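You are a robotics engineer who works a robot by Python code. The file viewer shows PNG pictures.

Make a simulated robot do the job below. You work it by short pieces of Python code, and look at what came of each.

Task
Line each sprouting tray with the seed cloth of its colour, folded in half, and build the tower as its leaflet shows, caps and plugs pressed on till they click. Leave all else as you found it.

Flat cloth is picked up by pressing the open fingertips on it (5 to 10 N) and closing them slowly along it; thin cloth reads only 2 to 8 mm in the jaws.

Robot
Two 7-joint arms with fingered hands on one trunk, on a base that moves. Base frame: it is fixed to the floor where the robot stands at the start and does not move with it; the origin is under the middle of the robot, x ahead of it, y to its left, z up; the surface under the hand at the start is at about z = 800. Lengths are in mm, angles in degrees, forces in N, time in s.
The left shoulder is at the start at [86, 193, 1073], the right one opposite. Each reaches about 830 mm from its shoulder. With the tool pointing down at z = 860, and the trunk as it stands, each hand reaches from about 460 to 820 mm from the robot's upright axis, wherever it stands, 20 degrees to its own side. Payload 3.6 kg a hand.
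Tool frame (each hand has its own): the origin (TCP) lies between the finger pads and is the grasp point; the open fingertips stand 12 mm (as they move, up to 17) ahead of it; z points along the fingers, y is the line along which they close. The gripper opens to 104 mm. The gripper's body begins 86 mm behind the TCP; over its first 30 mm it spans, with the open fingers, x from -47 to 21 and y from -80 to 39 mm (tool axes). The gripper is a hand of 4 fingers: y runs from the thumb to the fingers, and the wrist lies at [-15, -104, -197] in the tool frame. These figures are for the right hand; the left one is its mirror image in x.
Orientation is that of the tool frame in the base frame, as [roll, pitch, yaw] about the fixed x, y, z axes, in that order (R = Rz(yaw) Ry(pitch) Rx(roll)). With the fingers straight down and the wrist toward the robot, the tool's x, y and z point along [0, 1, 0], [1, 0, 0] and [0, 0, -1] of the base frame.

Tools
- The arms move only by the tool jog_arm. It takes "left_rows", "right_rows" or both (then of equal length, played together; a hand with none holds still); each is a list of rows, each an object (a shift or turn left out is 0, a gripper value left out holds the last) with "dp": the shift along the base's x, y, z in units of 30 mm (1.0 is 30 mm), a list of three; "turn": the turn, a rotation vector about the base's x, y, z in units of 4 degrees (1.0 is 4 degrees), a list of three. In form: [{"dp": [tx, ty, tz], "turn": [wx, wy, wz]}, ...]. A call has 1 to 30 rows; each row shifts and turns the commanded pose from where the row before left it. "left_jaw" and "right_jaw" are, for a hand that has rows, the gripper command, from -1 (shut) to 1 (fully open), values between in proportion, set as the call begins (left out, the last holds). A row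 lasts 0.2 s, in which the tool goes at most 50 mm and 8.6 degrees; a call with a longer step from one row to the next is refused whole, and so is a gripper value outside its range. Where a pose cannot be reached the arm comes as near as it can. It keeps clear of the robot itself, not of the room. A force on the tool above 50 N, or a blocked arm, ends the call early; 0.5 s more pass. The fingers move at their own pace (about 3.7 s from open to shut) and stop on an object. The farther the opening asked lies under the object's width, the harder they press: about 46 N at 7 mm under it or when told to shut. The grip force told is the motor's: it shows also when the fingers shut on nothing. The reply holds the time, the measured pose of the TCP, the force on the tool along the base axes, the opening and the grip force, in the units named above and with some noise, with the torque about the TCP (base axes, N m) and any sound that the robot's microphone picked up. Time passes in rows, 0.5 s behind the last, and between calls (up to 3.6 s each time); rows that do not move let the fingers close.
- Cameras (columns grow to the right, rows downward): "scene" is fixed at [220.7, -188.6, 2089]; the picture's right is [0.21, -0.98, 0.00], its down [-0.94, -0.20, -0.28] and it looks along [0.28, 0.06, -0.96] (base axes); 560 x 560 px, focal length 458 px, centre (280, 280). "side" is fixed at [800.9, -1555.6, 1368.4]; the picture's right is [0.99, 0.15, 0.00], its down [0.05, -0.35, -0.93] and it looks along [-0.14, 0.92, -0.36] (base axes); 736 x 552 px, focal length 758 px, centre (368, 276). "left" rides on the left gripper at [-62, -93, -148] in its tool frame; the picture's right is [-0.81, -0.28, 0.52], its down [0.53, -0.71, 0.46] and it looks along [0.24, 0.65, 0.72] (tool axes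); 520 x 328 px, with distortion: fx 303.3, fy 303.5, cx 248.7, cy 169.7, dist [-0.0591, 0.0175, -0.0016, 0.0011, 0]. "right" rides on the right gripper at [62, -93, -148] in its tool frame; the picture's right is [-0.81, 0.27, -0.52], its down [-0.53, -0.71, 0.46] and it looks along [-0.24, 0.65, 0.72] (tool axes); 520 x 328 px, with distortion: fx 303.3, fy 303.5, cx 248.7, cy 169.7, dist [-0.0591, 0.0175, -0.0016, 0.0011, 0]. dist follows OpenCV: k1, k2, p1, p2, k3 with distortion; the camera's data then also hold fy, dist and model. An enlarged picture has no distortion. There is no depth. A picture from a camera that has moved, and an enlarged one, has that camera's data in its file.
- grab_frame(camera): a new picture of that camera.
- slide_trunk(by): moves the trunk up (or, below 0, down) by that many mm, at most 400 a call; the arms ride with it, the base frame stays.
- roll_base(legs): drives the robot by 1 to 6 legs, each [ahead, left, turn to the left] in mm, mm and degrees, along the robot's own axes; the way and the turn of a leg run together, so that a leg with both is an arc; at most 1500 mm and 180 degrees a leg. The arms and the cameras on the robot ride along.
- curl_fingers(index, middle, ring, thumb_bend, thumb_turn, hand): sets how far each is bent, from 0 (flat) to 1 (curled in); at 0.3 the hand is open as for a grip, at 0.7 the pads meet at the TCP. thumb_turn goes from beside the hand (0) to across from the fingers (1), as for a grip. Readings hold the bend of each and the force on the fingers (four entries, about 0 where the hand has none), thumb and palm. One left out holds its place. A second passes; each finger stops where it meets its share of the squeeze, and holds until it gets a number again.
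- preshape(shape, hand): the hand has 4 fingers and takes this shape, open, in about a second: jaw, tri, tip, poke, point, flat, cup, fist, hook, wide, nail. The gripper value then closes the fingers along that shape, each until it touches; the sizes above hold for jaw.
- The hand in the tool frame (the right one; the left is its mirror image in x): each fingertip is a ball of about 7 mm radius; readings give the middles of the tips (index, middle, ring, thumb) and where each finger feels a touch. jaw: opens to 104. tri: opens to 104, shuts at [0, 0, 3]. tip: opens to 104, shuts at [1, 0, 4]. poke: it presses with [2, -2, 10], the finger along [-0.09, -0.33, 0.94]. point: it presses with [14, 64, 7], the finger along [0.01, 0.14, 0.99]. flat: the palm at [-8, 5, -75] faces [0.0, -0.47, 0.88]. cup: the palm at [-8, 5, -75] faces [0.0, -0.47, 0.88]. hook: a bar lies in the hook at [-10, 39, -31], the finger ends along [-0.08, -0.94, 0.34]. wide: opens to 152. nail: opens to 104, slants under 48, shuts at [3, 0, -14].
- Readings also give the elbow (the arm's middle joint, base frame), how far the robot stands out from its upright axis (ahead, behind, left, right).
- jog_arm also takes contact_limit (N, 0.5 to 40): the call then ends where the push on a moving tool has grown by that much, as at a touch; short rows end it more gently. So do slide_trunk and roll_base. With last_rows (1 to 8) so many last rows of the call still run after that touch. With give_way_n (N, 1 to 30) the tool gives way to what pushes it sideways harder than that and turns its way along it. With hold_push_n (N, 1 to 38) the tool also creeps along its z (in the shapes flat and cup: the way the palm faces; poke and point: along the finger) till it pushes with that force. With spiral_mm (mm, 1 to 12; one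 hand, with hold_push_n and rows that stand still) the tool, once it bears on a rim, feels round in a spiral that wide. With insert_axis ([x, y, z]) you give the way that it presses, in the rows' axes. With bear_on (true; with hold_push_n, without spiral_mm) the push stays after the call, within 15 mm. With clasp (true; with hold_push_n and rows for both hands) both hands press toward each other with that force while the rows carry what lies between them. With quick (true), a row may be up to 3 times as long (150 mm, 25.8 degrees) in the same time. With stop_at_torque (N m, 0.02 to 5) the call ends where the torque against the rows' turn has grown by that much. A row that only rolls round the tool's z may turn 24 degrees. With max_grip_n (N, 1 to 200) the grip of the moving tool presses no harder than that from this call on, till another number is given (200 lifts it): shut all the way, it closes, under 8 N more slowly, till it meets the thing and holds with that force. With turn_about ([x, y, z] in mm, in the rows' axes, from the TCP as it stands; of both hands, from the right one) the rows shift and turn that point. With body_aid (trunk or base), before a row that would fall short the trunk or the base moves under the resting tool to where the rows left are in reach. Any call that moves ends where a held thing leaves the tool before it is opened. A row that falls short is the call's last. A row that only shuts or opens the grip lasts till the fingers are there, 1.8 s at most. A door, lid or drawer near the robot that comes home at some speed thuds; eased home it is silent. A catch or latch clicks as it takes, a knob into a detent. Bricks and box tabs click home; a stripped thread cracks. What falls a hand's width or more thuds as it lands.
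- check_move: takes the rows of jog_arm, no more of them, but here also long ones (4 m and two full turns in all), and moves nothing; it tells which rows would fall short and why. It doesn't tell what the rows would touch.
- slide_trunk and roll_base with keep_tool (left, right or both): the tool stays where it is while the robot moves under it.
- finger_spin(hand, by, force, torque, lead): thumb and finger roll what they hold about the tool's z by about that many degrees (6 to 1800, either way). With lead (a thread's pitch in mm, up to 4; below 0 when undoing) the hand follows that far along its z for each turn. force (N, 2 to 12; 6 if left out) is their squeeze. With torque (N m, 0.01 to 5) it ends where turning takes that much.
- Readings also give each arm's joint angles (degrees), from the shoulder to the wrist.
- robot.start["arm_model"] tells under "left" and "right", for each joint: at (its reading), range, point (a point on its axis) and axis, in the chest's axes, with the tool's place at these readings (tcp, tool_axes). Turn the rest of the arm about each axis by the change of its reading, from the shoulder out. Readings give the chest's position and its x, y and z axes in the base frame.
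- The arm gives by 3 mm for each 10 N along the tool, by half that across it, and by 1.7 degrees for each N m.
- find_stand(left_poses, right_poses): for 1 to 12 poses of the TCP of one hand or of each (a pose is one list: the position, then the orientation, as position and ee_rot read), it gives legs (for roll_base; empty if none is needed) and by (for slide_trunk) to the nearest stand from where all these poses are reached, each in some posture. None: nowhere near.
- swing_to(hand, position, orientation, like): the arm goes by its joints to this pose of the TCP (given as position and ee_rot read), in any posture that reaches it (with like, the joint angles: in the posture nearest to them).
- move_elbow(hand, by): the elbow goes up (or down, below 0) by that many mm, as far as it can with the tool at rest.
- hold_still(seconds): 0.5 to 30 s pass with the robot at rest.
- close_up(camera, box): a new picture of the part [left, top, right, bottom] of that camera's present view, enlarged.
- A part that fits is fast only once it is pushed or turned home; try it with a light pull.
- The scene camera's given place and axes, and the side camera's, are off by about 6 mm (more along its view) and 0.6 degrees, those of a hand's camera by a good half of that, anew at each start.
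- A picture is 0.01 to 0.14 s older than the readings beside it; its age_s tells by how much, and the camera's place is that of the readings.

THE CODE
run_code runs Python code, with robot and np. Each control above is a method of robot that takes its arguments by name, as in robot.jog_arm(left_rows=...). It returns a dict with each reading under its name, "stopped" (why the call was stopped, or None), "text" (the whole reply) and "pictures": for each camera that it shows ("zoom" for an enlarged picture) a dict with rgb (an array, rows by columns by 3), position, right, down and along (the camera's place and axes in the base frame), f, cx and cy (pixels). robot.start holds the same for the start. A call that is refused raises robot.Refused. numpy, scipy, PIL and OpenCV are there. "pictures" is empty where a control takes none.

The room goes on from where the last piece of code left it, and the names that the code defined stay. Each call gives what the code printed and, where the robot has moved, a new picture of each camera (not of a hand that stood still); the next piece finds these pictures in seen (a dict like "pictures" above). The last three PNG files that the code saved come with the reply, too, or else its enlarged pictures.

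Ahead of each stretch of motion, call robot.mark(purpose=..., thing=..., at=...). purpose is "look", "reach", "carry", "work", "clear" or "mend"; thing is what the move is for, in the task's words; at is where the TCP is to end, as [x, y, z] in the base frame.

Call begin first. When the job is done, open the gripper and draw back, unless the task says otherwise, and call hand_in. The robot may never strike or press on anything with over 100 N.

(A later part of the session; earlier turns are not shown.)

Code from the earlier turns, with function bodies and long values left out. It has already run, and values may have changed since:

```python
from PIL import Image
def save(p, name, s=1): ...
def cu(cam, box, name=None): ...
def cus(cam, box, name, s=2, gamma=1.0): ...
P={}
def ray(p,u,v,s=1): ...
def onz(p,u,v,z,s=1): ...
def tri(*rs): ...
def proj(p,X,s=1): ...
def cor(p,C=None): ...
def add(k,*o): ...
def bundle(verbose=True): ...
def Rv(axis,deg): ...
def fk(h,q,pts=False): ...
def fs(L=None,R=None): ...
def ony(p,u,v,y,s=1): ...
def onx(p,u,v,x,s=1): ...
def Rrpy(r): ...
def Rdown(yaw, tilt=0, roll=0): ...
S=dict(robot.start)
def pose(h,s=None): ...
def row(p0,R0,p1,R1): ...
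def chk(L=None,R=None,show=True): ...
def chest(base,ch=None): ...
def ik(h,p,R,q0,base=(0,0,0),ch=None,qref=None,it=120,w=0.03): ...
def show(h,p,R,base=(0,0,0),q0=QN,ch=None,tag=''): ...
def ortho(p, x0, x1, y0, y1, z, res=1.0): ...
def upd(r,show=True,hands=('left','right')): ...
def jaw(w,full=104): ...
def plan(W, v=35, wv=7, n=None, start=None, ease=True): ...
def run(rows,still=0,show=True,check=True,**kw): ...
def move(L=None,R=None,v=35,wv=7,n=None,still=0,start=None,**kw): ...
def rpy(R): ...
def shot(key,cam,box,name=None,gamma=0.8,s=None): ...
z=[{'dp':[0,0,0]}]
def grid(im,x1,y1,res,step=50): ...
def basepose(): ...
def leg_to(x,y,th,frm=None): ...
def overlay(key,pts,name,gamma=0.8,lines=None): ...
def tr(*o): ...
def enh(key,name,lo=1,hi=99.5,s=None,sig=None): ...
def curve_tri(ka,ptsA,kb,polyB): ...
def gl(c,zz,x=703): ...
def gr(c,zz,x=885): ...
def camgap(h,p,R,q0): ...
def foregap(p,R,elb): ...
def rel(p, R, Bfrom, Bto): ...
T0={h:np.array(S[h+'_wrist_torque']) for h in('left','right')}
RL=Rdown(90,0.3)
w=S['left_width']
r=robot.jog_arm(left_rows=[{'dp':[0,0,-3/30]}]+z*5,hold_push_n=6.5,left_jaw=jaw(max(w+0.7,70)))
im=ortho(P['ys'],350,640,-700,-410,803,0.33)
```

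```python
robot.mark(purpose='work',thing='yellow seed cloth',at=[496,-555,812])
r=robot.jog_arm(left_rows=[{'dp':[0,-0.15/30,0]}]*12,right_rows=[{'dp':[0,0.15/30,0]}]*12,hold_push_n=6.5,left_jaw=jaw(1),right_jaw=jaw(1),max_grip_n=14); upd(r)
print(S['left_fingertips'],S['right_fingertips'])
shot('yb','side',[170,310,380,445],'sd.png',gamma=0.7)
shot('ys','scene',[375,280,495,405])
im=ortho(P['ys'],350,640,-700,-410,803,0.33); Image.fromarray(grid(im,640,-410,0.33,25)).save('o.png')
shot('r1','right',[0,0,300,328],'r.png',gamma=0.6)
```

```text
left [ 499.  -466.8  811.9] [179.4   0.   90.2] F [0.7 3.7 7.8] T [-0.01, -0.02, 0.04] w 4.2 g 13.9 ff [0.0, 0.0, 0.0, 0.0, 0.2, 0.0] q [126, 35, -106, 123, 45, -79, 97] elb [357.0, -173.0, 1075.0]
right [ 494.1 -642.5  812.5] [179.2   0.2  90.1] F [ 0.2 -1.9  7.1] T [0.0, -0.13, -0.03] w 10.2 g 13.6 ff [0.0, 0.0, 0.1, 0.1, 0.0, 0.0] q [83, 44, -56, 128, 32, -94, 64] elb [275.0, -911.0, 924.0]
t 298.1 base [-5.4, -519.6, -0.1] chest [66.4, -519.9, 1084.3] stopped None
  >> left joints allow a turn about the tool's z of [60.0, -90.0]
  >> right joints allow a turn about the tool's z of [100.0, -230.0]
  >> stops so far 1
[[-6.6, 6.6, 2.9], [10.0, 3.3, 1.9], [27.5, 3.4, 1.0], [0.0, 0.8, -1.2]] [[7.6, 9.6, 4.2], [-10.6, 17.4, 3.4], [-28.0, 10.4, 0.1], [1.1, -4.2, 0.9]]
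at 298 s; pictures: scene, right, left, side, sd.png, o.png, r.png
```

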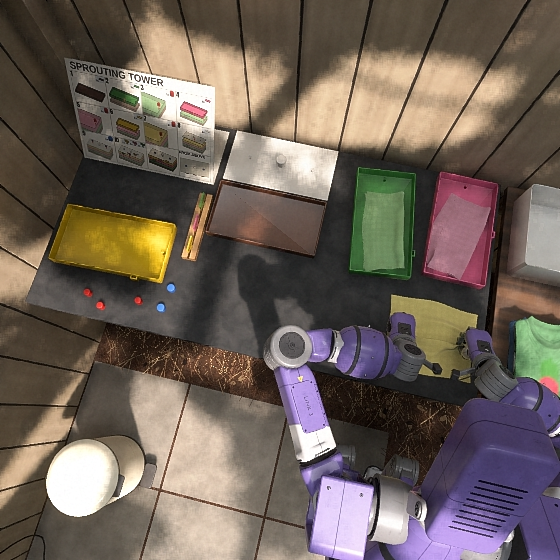

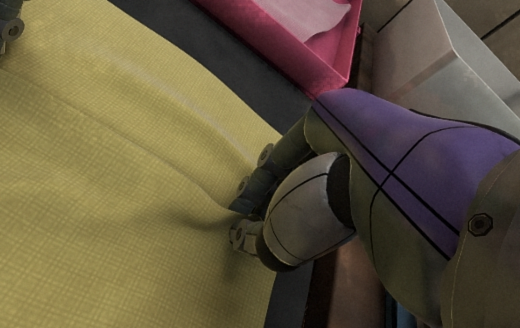

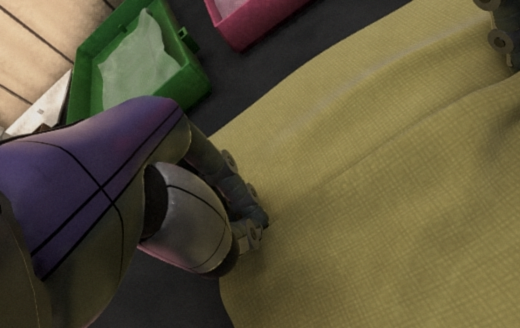

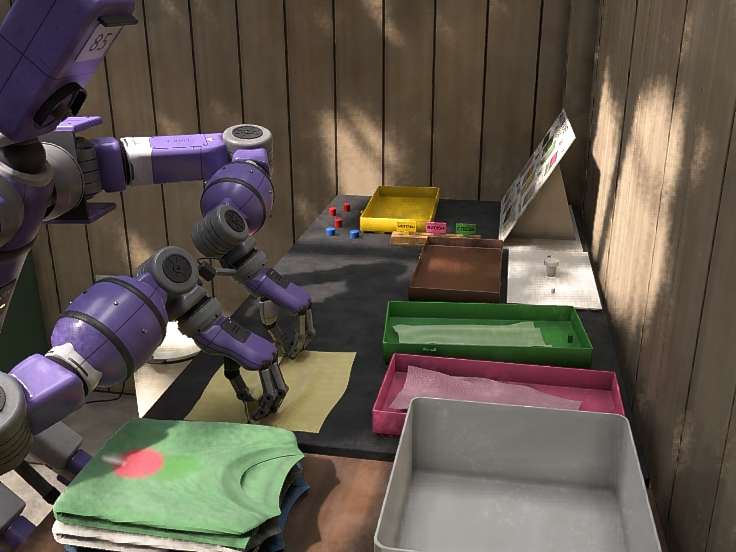

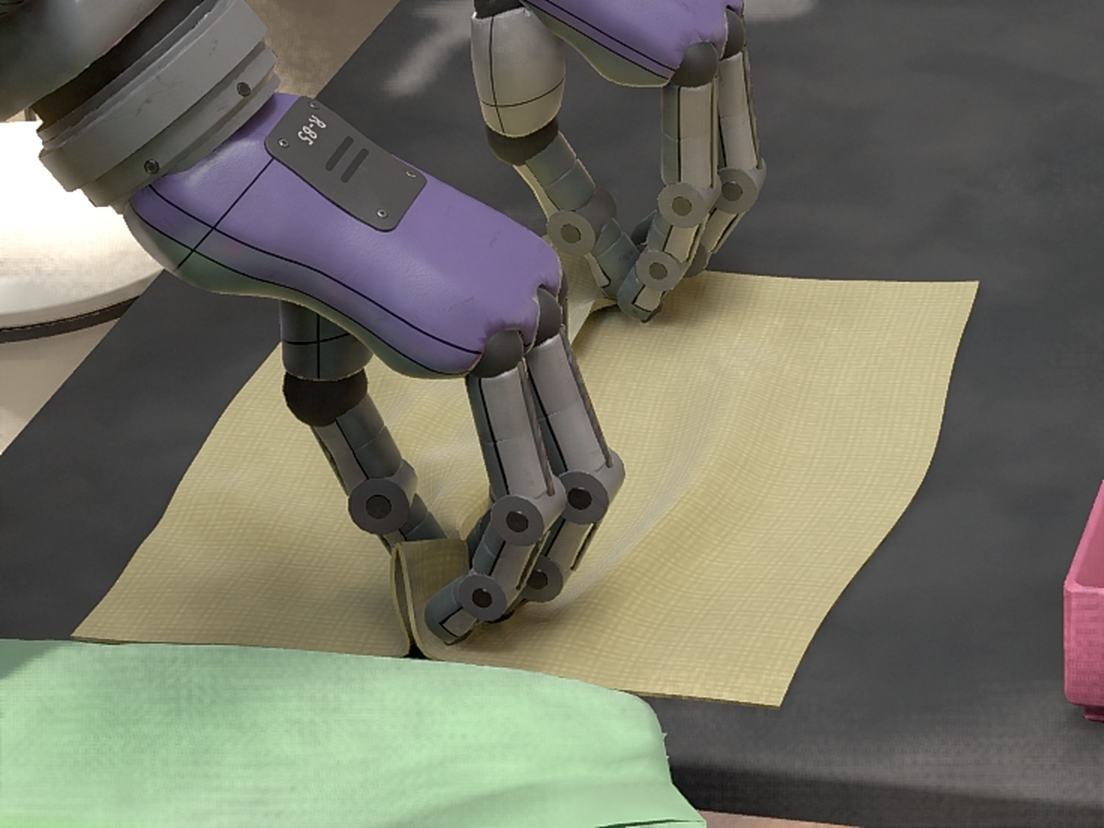

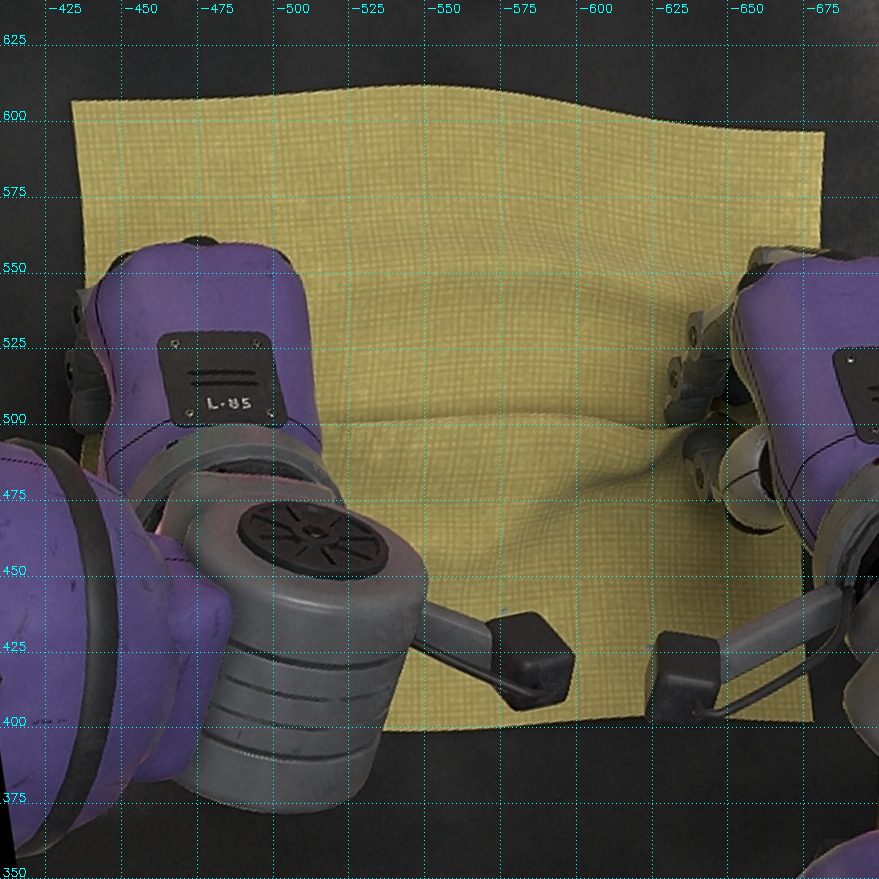

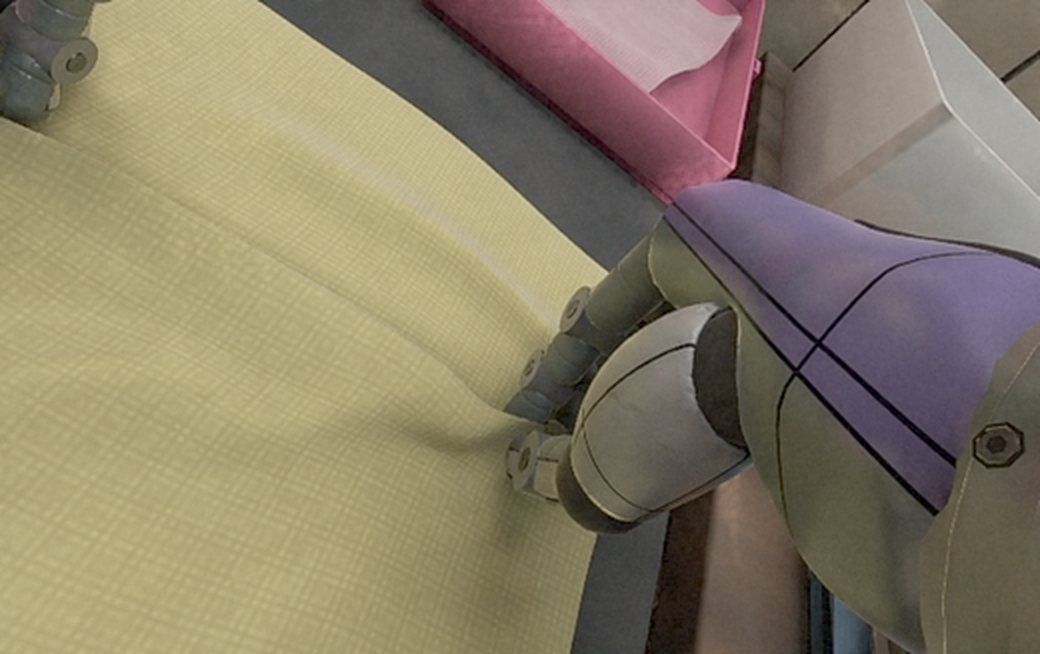

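```python
robot.mark(purpose='carry',thing='yellow seed cloth',at=[497,-555,850])
r=move(L=[([499,-469,848],Rdown(90))],R=[([494.5,-641,848],Rdown(90))],n=6,left_jaw=jaw(1),right_jaw=jaw(1))
print(S['left_fingertips'],S['right_fingertips'])
shot('yb','side',[170,290,380,445],'sd.png',gamma=0.7)
shot('l1','left',[150,0,520,328],'l.png',gamma=0.6)
shot('r1','right',[0,0,300,328],'r.png',gamma=0.6)
```

```text
left [ 496.8 -469.3  834.7] [-179.7    0.1   90. ] F [ 0.5 -0.2  0. ] T [0.03, 0.07, 0.01] w 0.0 g 3.1 ff [0.0, 0.0, 0.0, 0.0, 0.1, 0.1] q [128, 35, -103, 123, 50, -80, 95] elb [356.0, -172.0, 1087.0]
right [ 493.6 -640.9  834.5] [-179.6    0.    90. ] F [-0.4  0.  -0.3] T [0.01, -0.06, 0.0] w 9.3 g 13.8 ff [0.1, 0.1, 0.0, 0.0, 0.0, 0.0] q [85, 42, -54, 128, 37, -98, 64] elb [285.0, -906.0, 932.0]
t 299.3 base [-5.4, -519.6, -0.1] chest [67.2, -520.0, 1084.2] stopped stopped in row 4 (left hand): the held thing left the tool; the commanded pose is now the measured one
  >> left joints allow a turn about the tool's z of [230.0, -120.0]
  >> right joints allow a turn about the tool's z of [100.0, -230.0]
  >> stops so far 1
  >> stopped in row 4 (left hand) the held thing left the tool; the commanded pose is now the measured one
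[[-6.2, 6.0, 3.6], [10.9, 4.8, 4.1], [27.0, 0.8, 0.3], [-0.3, -5.4, 1.6]] [[6.2, 8.7, 3.5], [-11.4, 16.5, 1.4], [-27.6, 8.9, 0.2], [0.6, -4.0, 1.4]]
at 299 s; pictures: scene, right, left, side, sd.png, l.png, r.png
```

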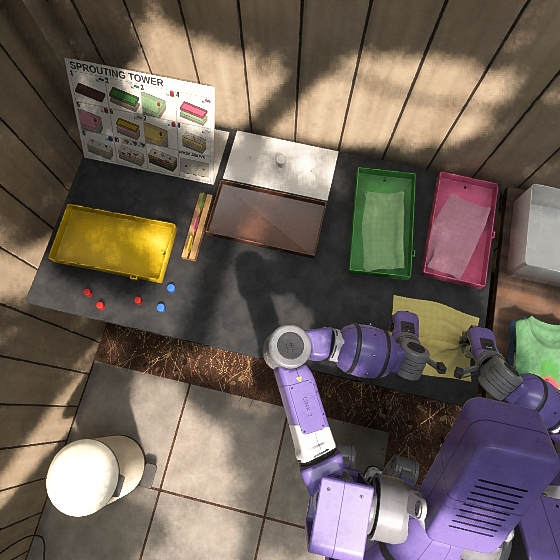

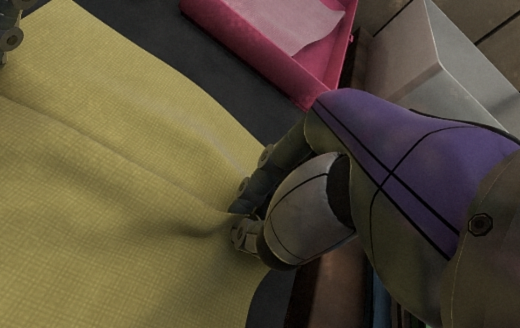

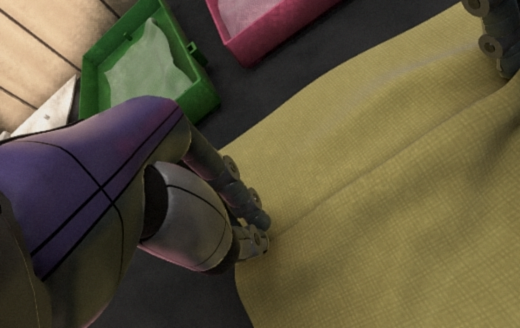

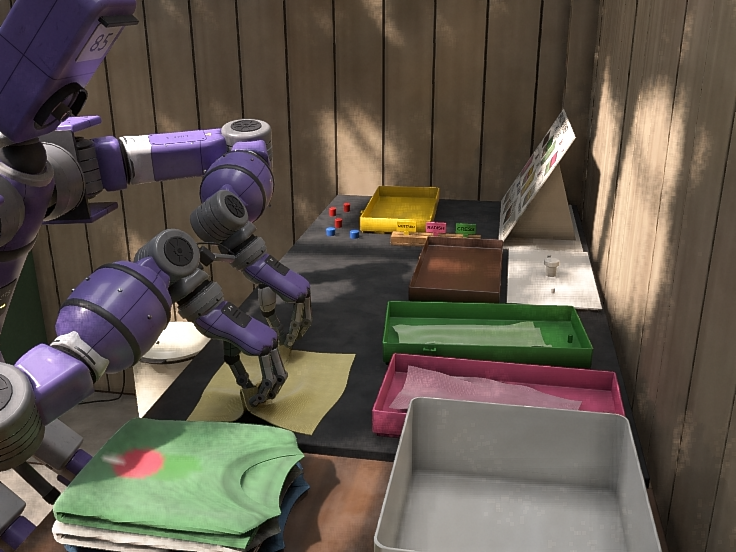

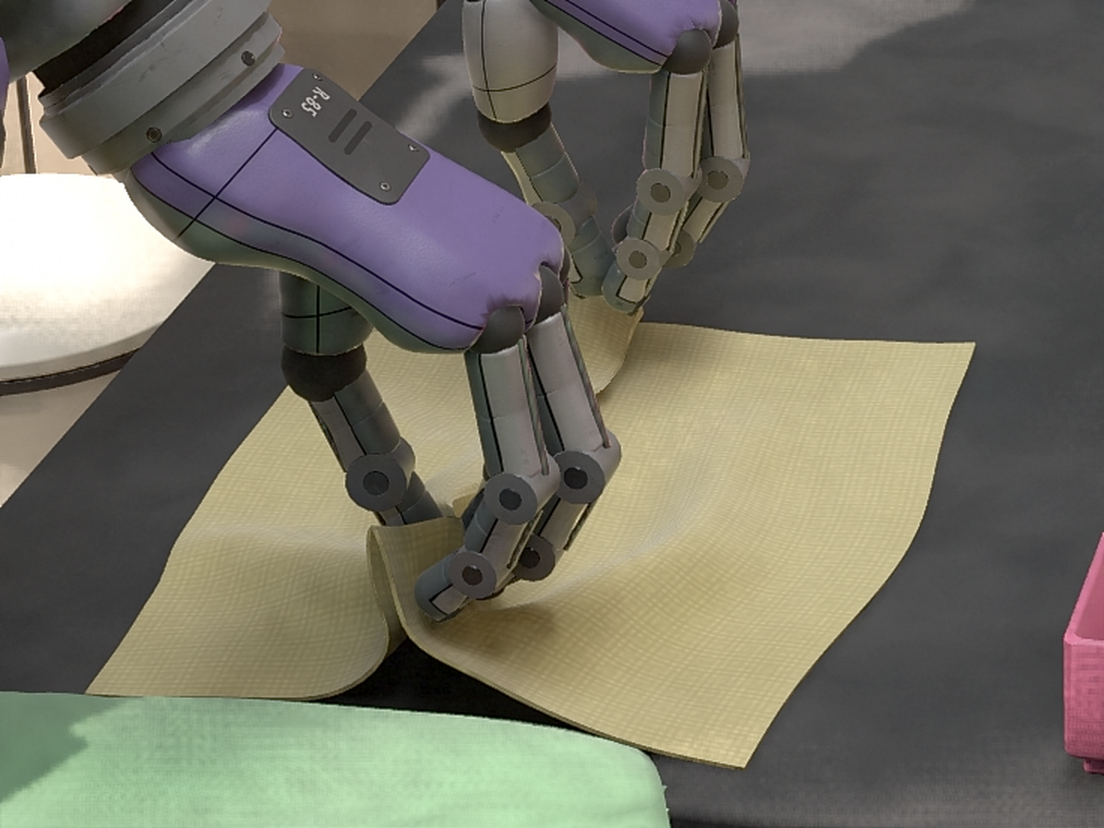

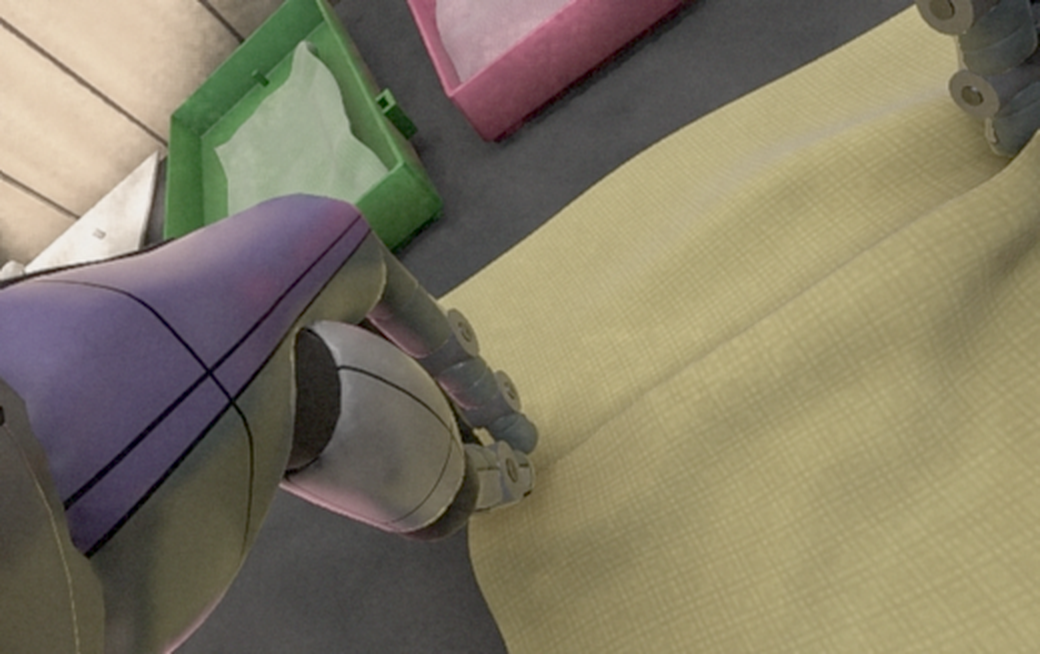

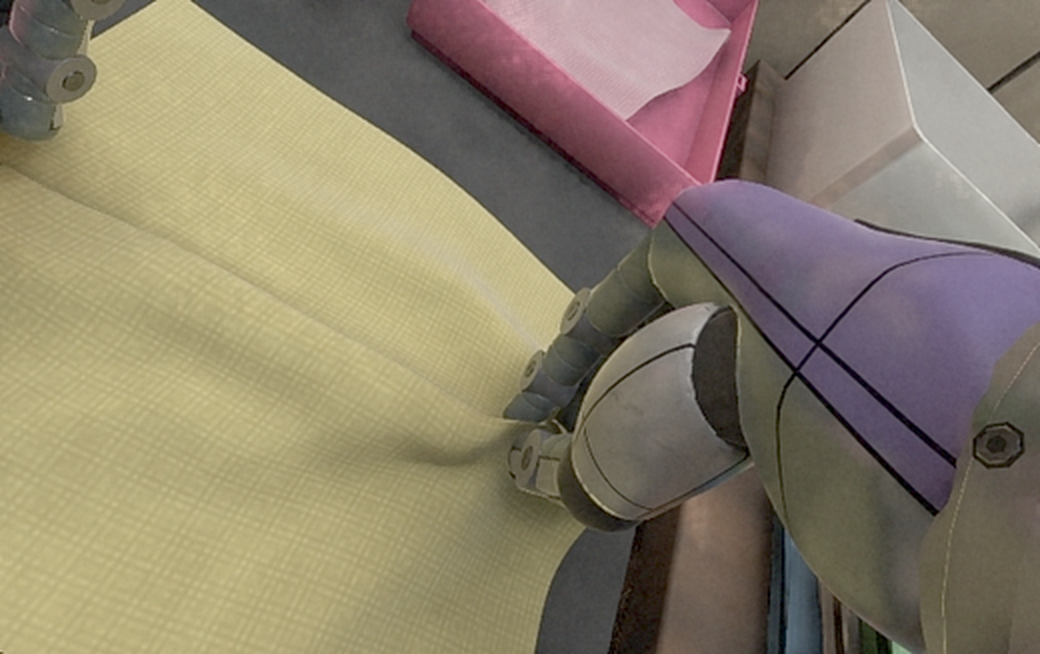

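```python
robot.mark(purpose='mend',thing='yellow seed cloth',at=[496,-636,890])
r=move(L=[([498,-466,862],Rdown(90))],R=[([496,-640,892],Rdown(90))],n=7,left_jaw=jaw(34),right_jaw=jaw(1))
print(S['left_fingertips'],S['right_fingertips'])
shot('yb','side',[170,270,380,425],'sd.png',gamma=0.7)
shot('l1','left',[150,0,520,328],'l.png',gamma=0.6)
shot('r1','right',[0,0,300,328],'r.png',gamma=0.6)
```

```text
left [ 497.7 -465.9  861.6] [179.8   0.   90. ] F [ 0.3 -0.4  0. ] T [0.06, 0.04, 0.02] w 33.9 g 0.1 ff [0.1, 0.1, 0.0, 0.0, 0.0, 0.0] q [131, 36, -100, 124, 53, -82, 93] elb [352.0, -167.0, 1099.0]
right [ 496.6 -639.8  892.1] [179.9  -0.1  90.1] F [-0.4  0.1  0.2] T [-0.02, -0.03, -0.01] w 6.4 g 13.2 ff [0.0, 0.0, 0.0, 0.1, 0.0, 0.1] q [92, 40, -49, 128, 43, -105, 62] elb [307.0, -897.0, 955.0]
t 301.2 base [-5.4, -519.6, -0.1] chest [67.2, -520.0, 1084.2] stopped None
  >> left joints allow a turn about the tool's z of [230.0, -40.0]
  >> right joints allow a turn about the tool's z of [100.0, -230.0]
  >> stops so far 1
[[-6.5, 24.2, 4.2], [11.1, 23.9, 4.4], [28.1, 24.1, 0.1], [0.2, -25.1, 3.1]] [[5.8, 9.1, 5.3], [-11.4, 15.6, 2.3], [-27.5, 7.6, 0.2], [0.6, -4.0, 1.4]]
at 301 s; pictures: scene, right, left, side, sd.png, l.png, r.png
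```

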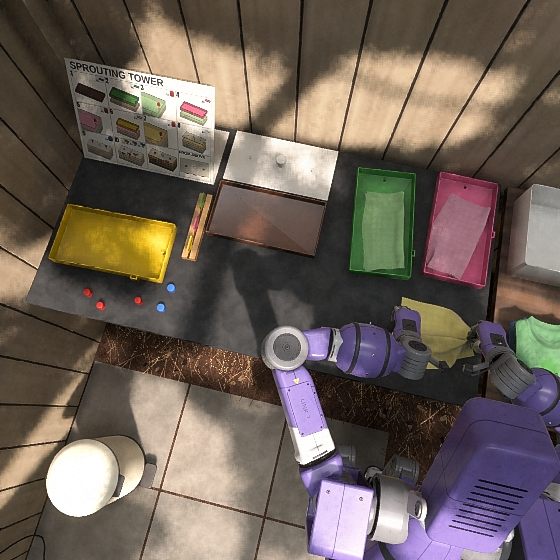

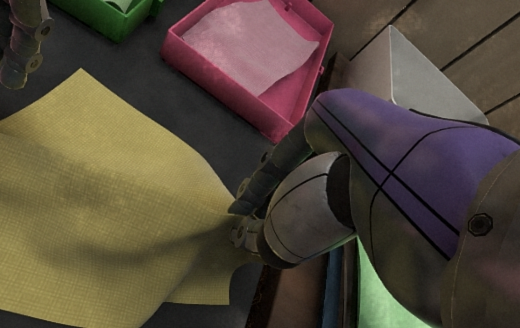

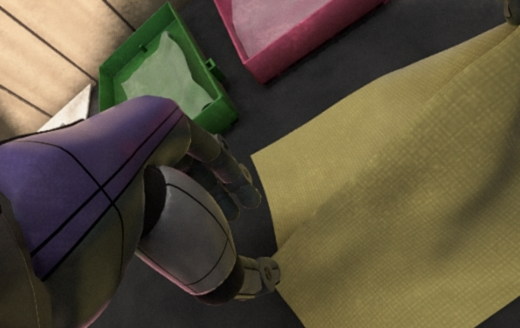

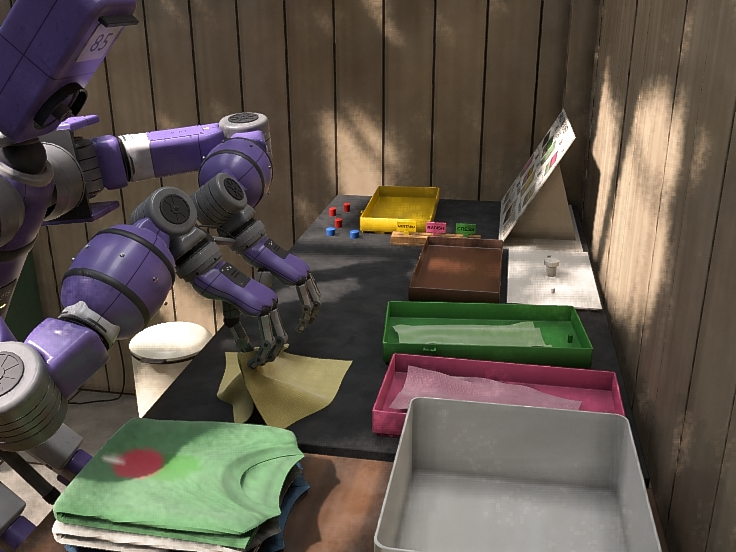

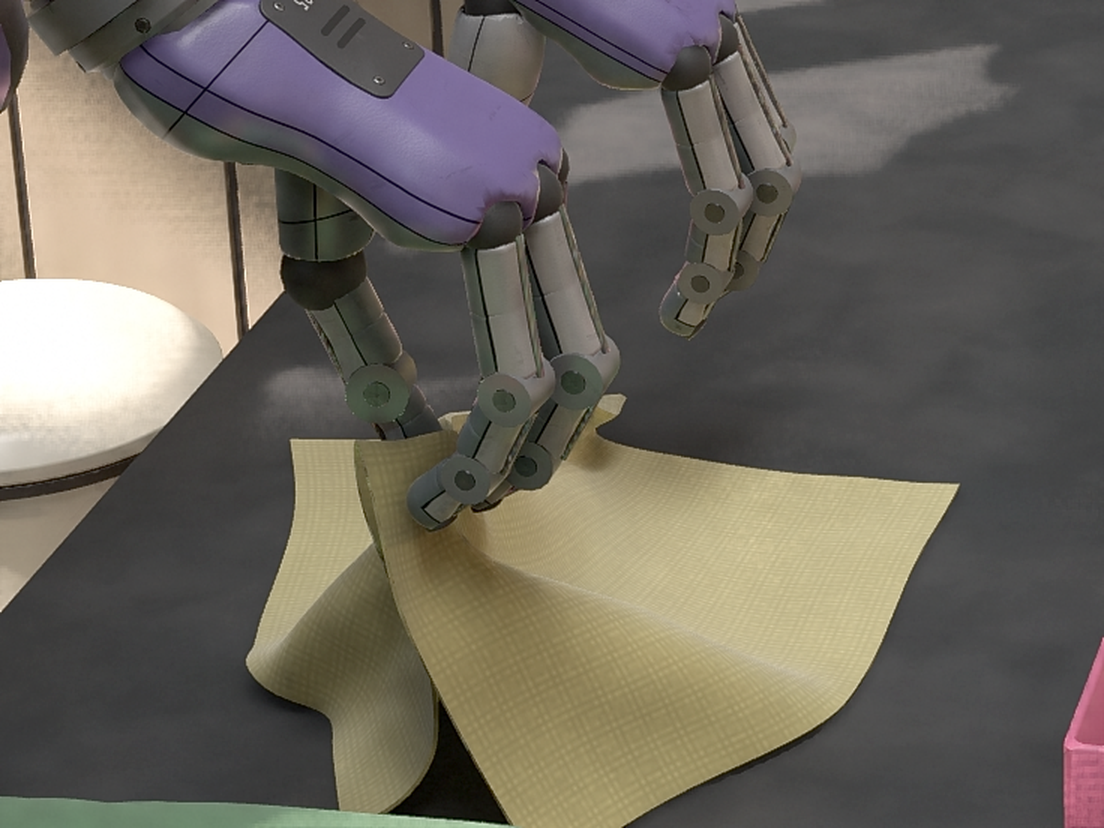

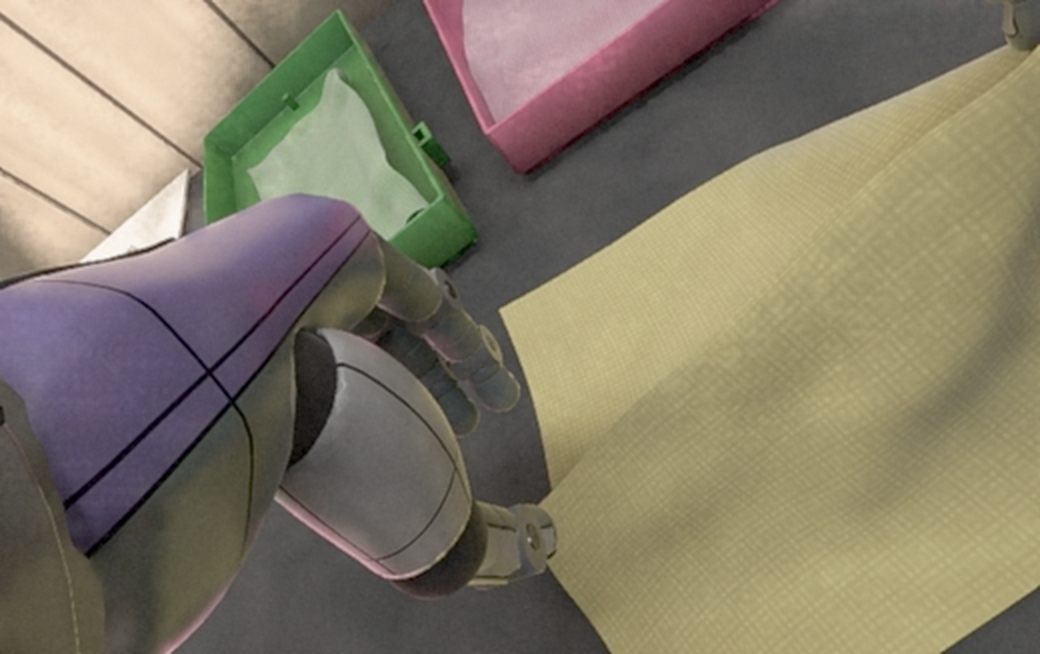

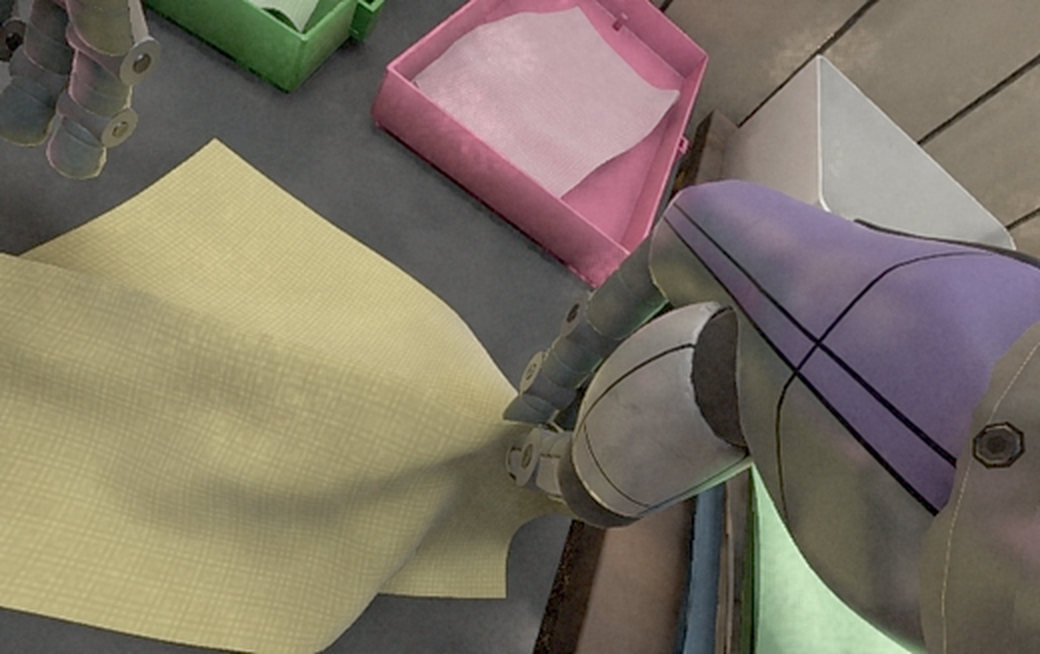

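```python
print(pose('left'),pose('right'),basepose())
shot('yb','side',[170,270,380,425],name='a.png')
shot('l1','left',[0,0,520,328],name='b.png')
shot('r1','right',[0,0,520,328],name='c.png')
```

```text
(array([ 497.7, -465.9,  861.6]), array([[ 0.,  1.,  0.],
       [ 1., -0., -0.],
       [ 0.,  0., -1.]])) (array([ 496.6, -639.8,  892.1]), array([[-0.,  1.,  0.],
       [ 1.,  0.,  0.],
       [ 0.,  0., -1.]])) [  -5.4 -519.6   -0.1]
at 301 s; pictures: a.png, b.png, c.png
```

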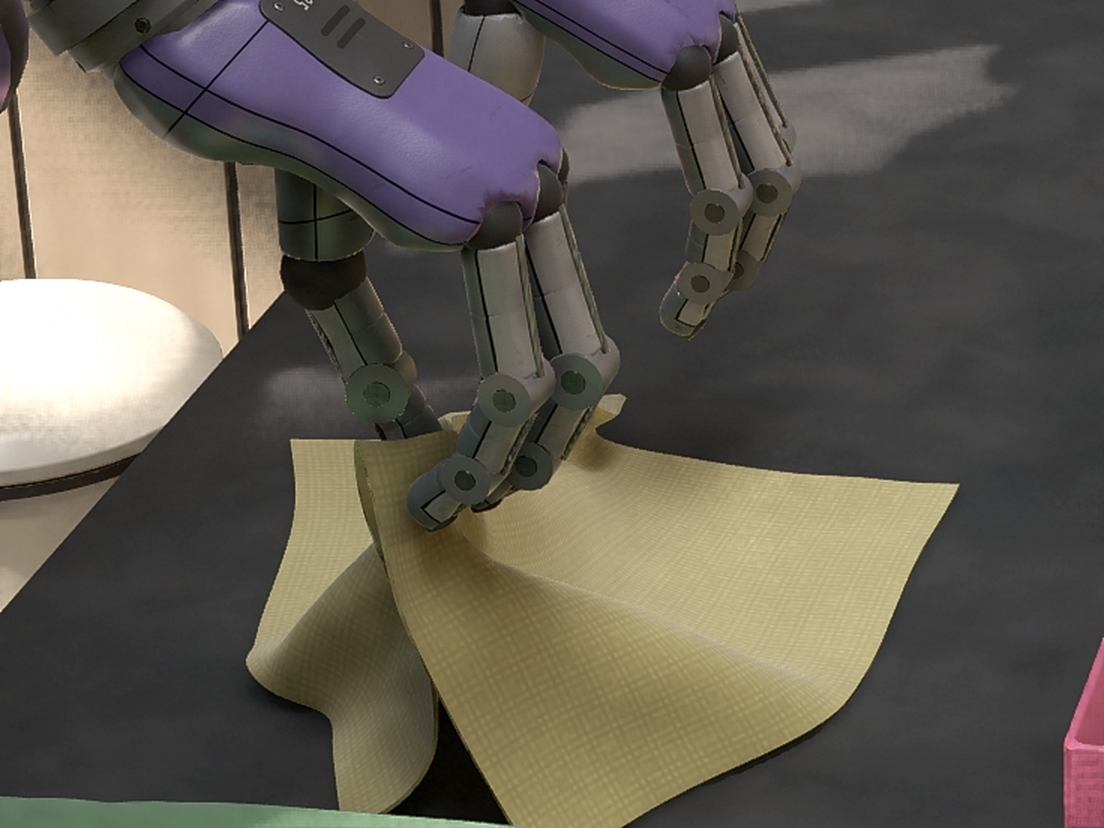

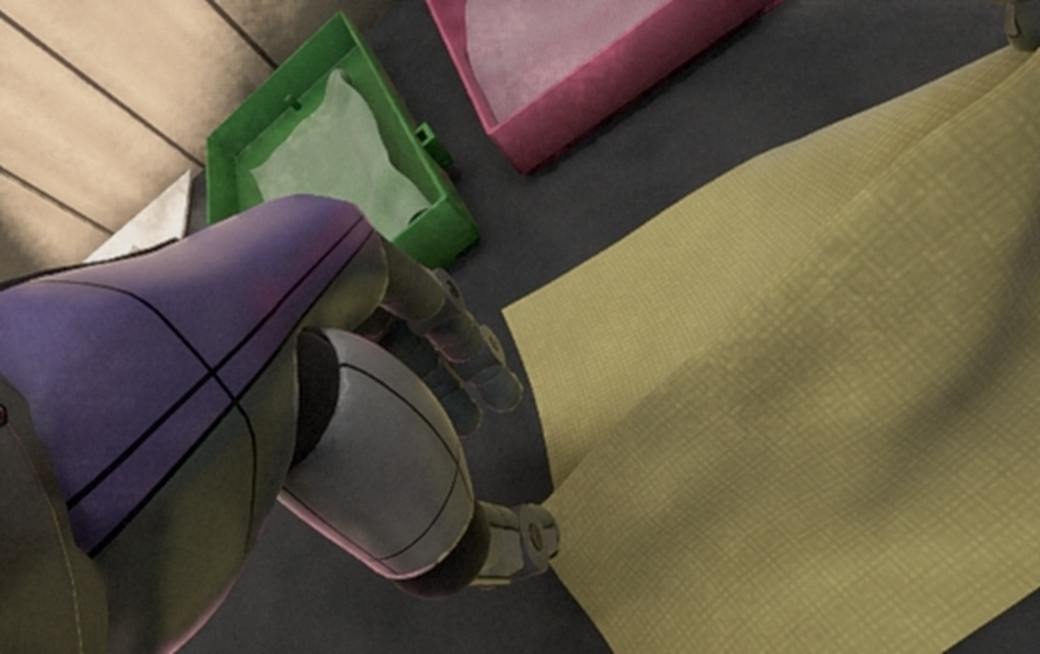

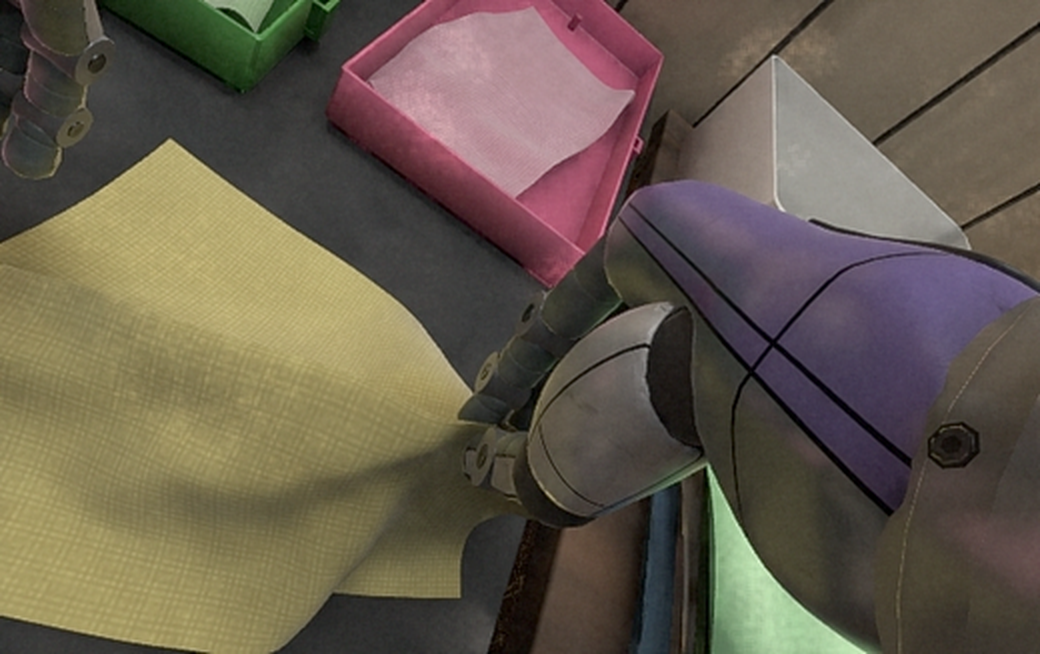

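```python
print('crest end',tr(('yb',626,398),('l1',541,505)))
print('far corner',tr(('yb',959,484),('l1',502,309),('r1',169,139)))
print('near-left corner',onz(cor(P['yb']),291,439,801,1.5))
# crest silhouette in left cam
polyL=[(541,505),(590,455),(640,405),(700,360),(770,290),(850,205),(930,130),(1010,70)]
shot('r2','right',[0,60,260,260],name='c.png')
shot('l2','left',[230,100,450,328],name='b.png')
shot('yc','side',[255,315,335,375],name='a.png')
```

```text
crest end (array([ 496.3, -454.7,  817.5]), array([1.3, 1.3]))
far corner (array([ 605.3, -465.9,  801.7]), array([0.5, 0.4, 0.8]))
near-left corner [ 389.7 -464.5  801. ]
at 301 s; pictures: c.png, b.png, a.png
```

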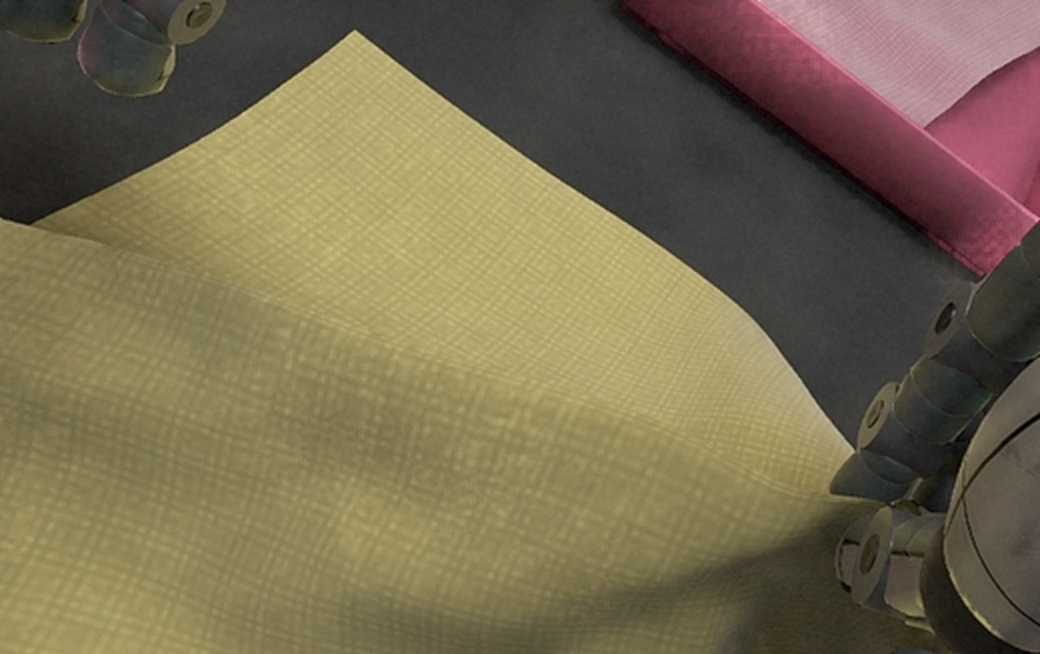

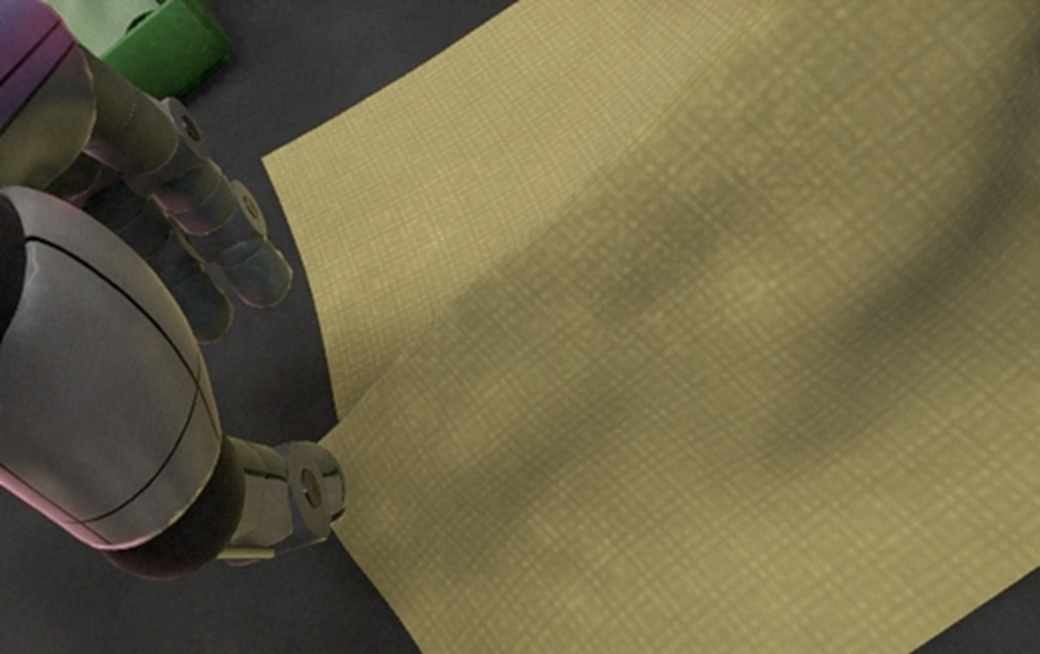

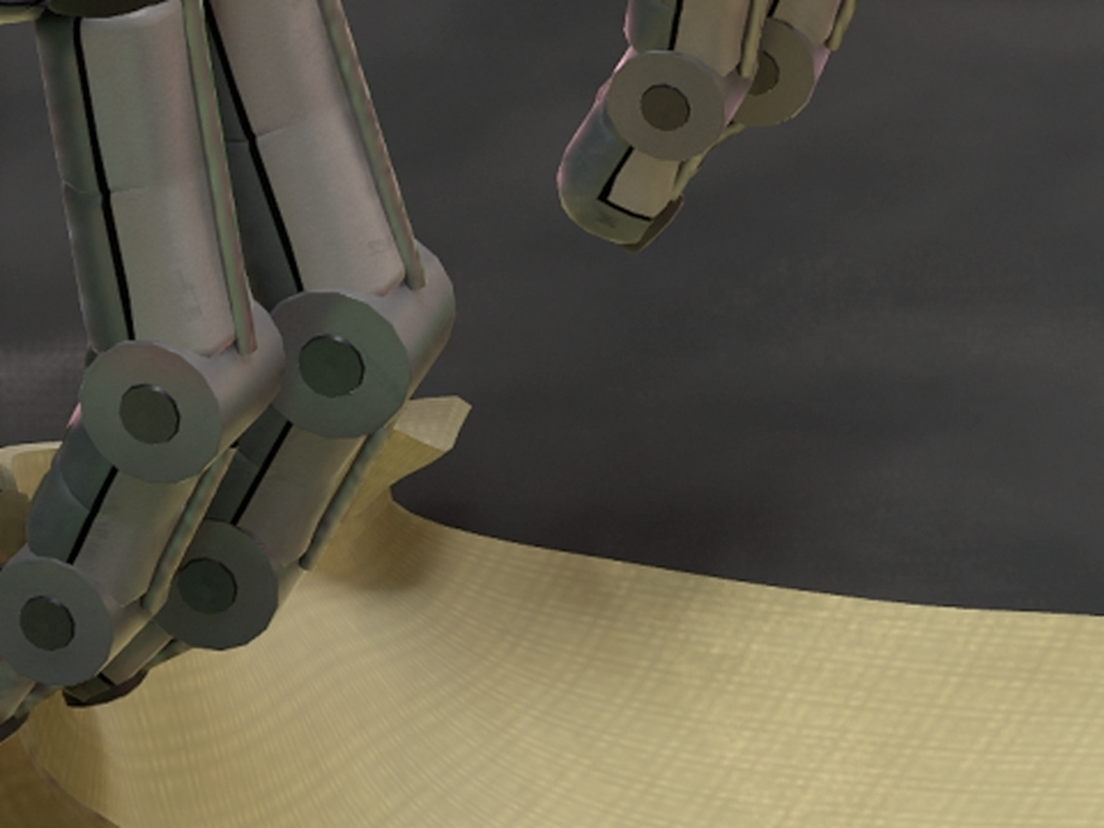

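```python
for X in (497,503):
    print(X)
    for u,v in [(320,442),(360,400),(420,340),(500,265),(590,180),(680,90)]: print('  L',onx(cor(P['l2']),u,v,X,2).round(1))
    for u,v in [(0,217),(100,245),(200,275),(330,320),(450,365),(600,405),(720,450)]: print('  R',onx(cor(P['r2']),u,v,X,2).round(1))
for k,(u,v) in dict(tip=(468,405),root=(392,495),topL=(405,400),low=(452,448)).items(): print(k,ony(cor(P['yc']),u,v,-456,1.5).round(1))
shot('sc','scene',[200,200,560,420],name='a.png')
print(S['left'] if 'left' in S else list(S.keys()))
```

```text
497
  L [ 497.  -454.1  813.1]
  L [ 497.  -471.6  822.7]
  L [ 497.  -494.1  834.1]
  L [ 497.  -519.3  845.4]
  L [ 497.  -543.7  856.4]
  L [ 497.  -564.9  867.4]
  R [ 497.  -461.5  818.2]
  R [ 497.  -482.6  829.6]
  R [ 497.  -503.1  839.9]
  R [ 497.  -529.1  850.7]
  R [ 497.  -552.9  859.3]
  R [ 497.  -580.8  875.3]
  R [ 497.  -603.7  883.6]
503
  L [ 503.  -449.3  800.3]
  L [ 503.  -467.9  810.5]
  L [ 503.  -491.9  822.7]
  L [ 503.  -518.7  834.6]
  L [ 503.  -544.7  846.4]
  L [ 503.  -567.2  858.1]
  R [ 503.  -454.2  804.3]
  R [ 503.  -476.6  816.4]
  R [ 503.  -498.4  827.4]
  R [ 503.  -526.   838.8]
  R [ 503.  -551.3  848. ]
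  R [ 503.  -580.9  865. ]
  R [ 503.  -605.4  873.8]
tip [ 497.5 -456.   819.3]
root [ 487.6 -456.   806.6]
topL [ 489.7 -456.   819.4]
low [ 495.3 -456.   813.4]
['stopped', 'text', 'time_s', 'left_position', 'left_ee_rot', 'left_wrist_force', 'left_wrist_torque', 'left_width', 'left_gripper_force', 'left_shape', 'left_bend', 'left_finger forces', 'left_fingertips', 'left_joint angles', 'left_elbow', 'right_position', 'right_ee_rot', 'right_wrist_force', 'right_wrist_torque', 'right_width', 'right_gripper_force', 'right_shape', 'right_bend', 'right_finger forces', 'right_fingertips', 'right_joint angles', 'right_elbow', 'trunk travel left (down, up)', 'robot x, y, heading', 'stands out', 'chest position', 'chest axes', 'pictures', 'arm_model', "left joints allow a turn about the tool's z of", "right joints allow a turn about the tool's z of", 'left_mean force', 'right_mean force', 'stopped in row 4 (right hand)', 'stopped in row 1 (left hand)', 'stopped in row 1 (right hand)', 'stopped in row 5 (left hand)', 'left_touch', 'stops so far', 'stopped in leg 1', 'stopped in row 4 (left hand)']
at 301 s; pictures: a.png
```

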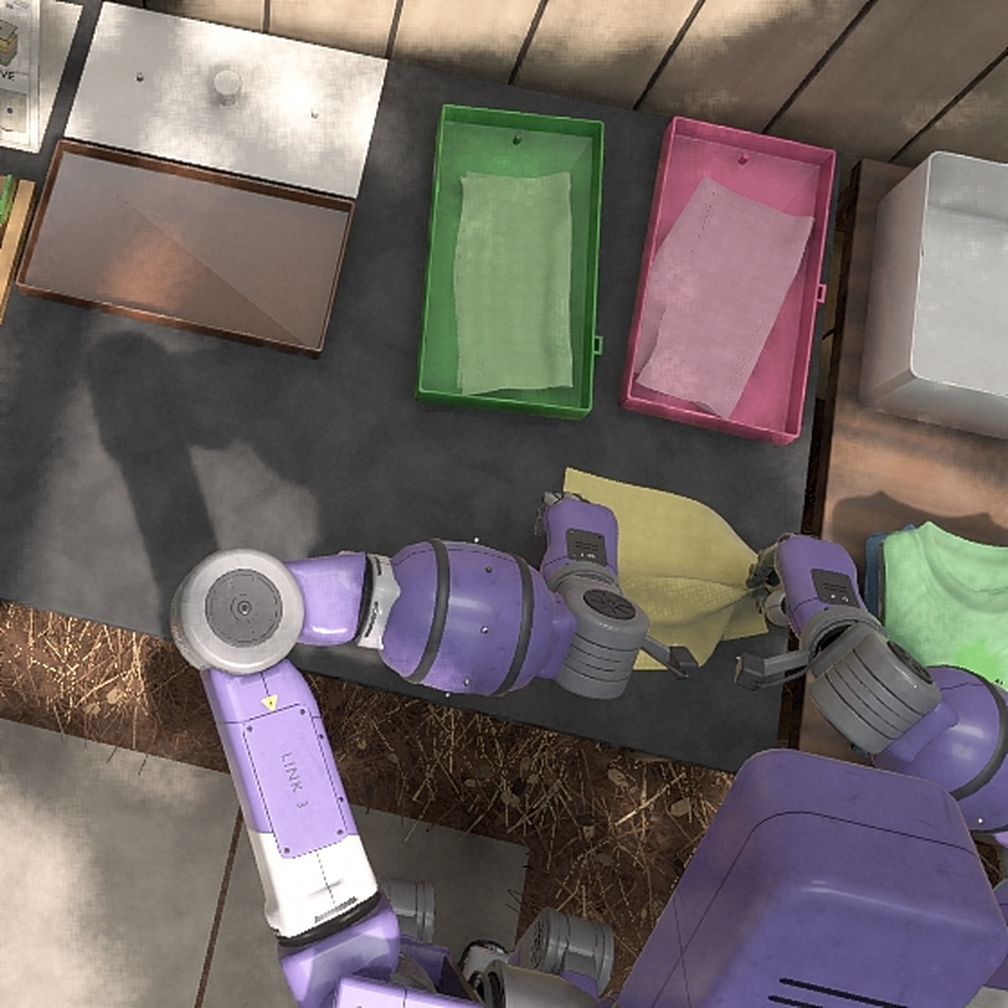

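```python
RL=Rdown(90,0,-8); print(RL[:,2])
robot.mark(purpose='reach',thing='yellow seed cloth',at=[496,-491,819])
r=move(L=[([496,-487,849],Rdown(90,0,-6)),([496,-491,836],RL),([496,-491,819],RL)],v=16,left_jaw=jaw(34))
shot('l1','left',[150,0,520,328],name='b.png')
shot('yb','side',[215,290,345,390],name='a.png')
```

```text
[ 0.  -0.1 -1. ]
left [ 496.3 -491.3  819.7] [179.9   8.   90. ] F [ 0.5 -0.4  0.4] T [0.07, 0.09, 0.03] w 33.9 g 0.0 ff [0.1, 0.1, 0.0, 0.0, 0.1, 0.1] q [124, 36, -102, 124, 45, -75, 100] elb [354.0, -167.0, 1066.0]
t 302.7 base [-5.4, -519.6, -0.1] chest [67.6, -520.1, 1082.4] stopped None
  >> left joints allow a turn about the tool's z of [50.0, -90.0]
  >> stops so far 1
at 303 s; pictures: scene, left, side, b.png, a.png
```

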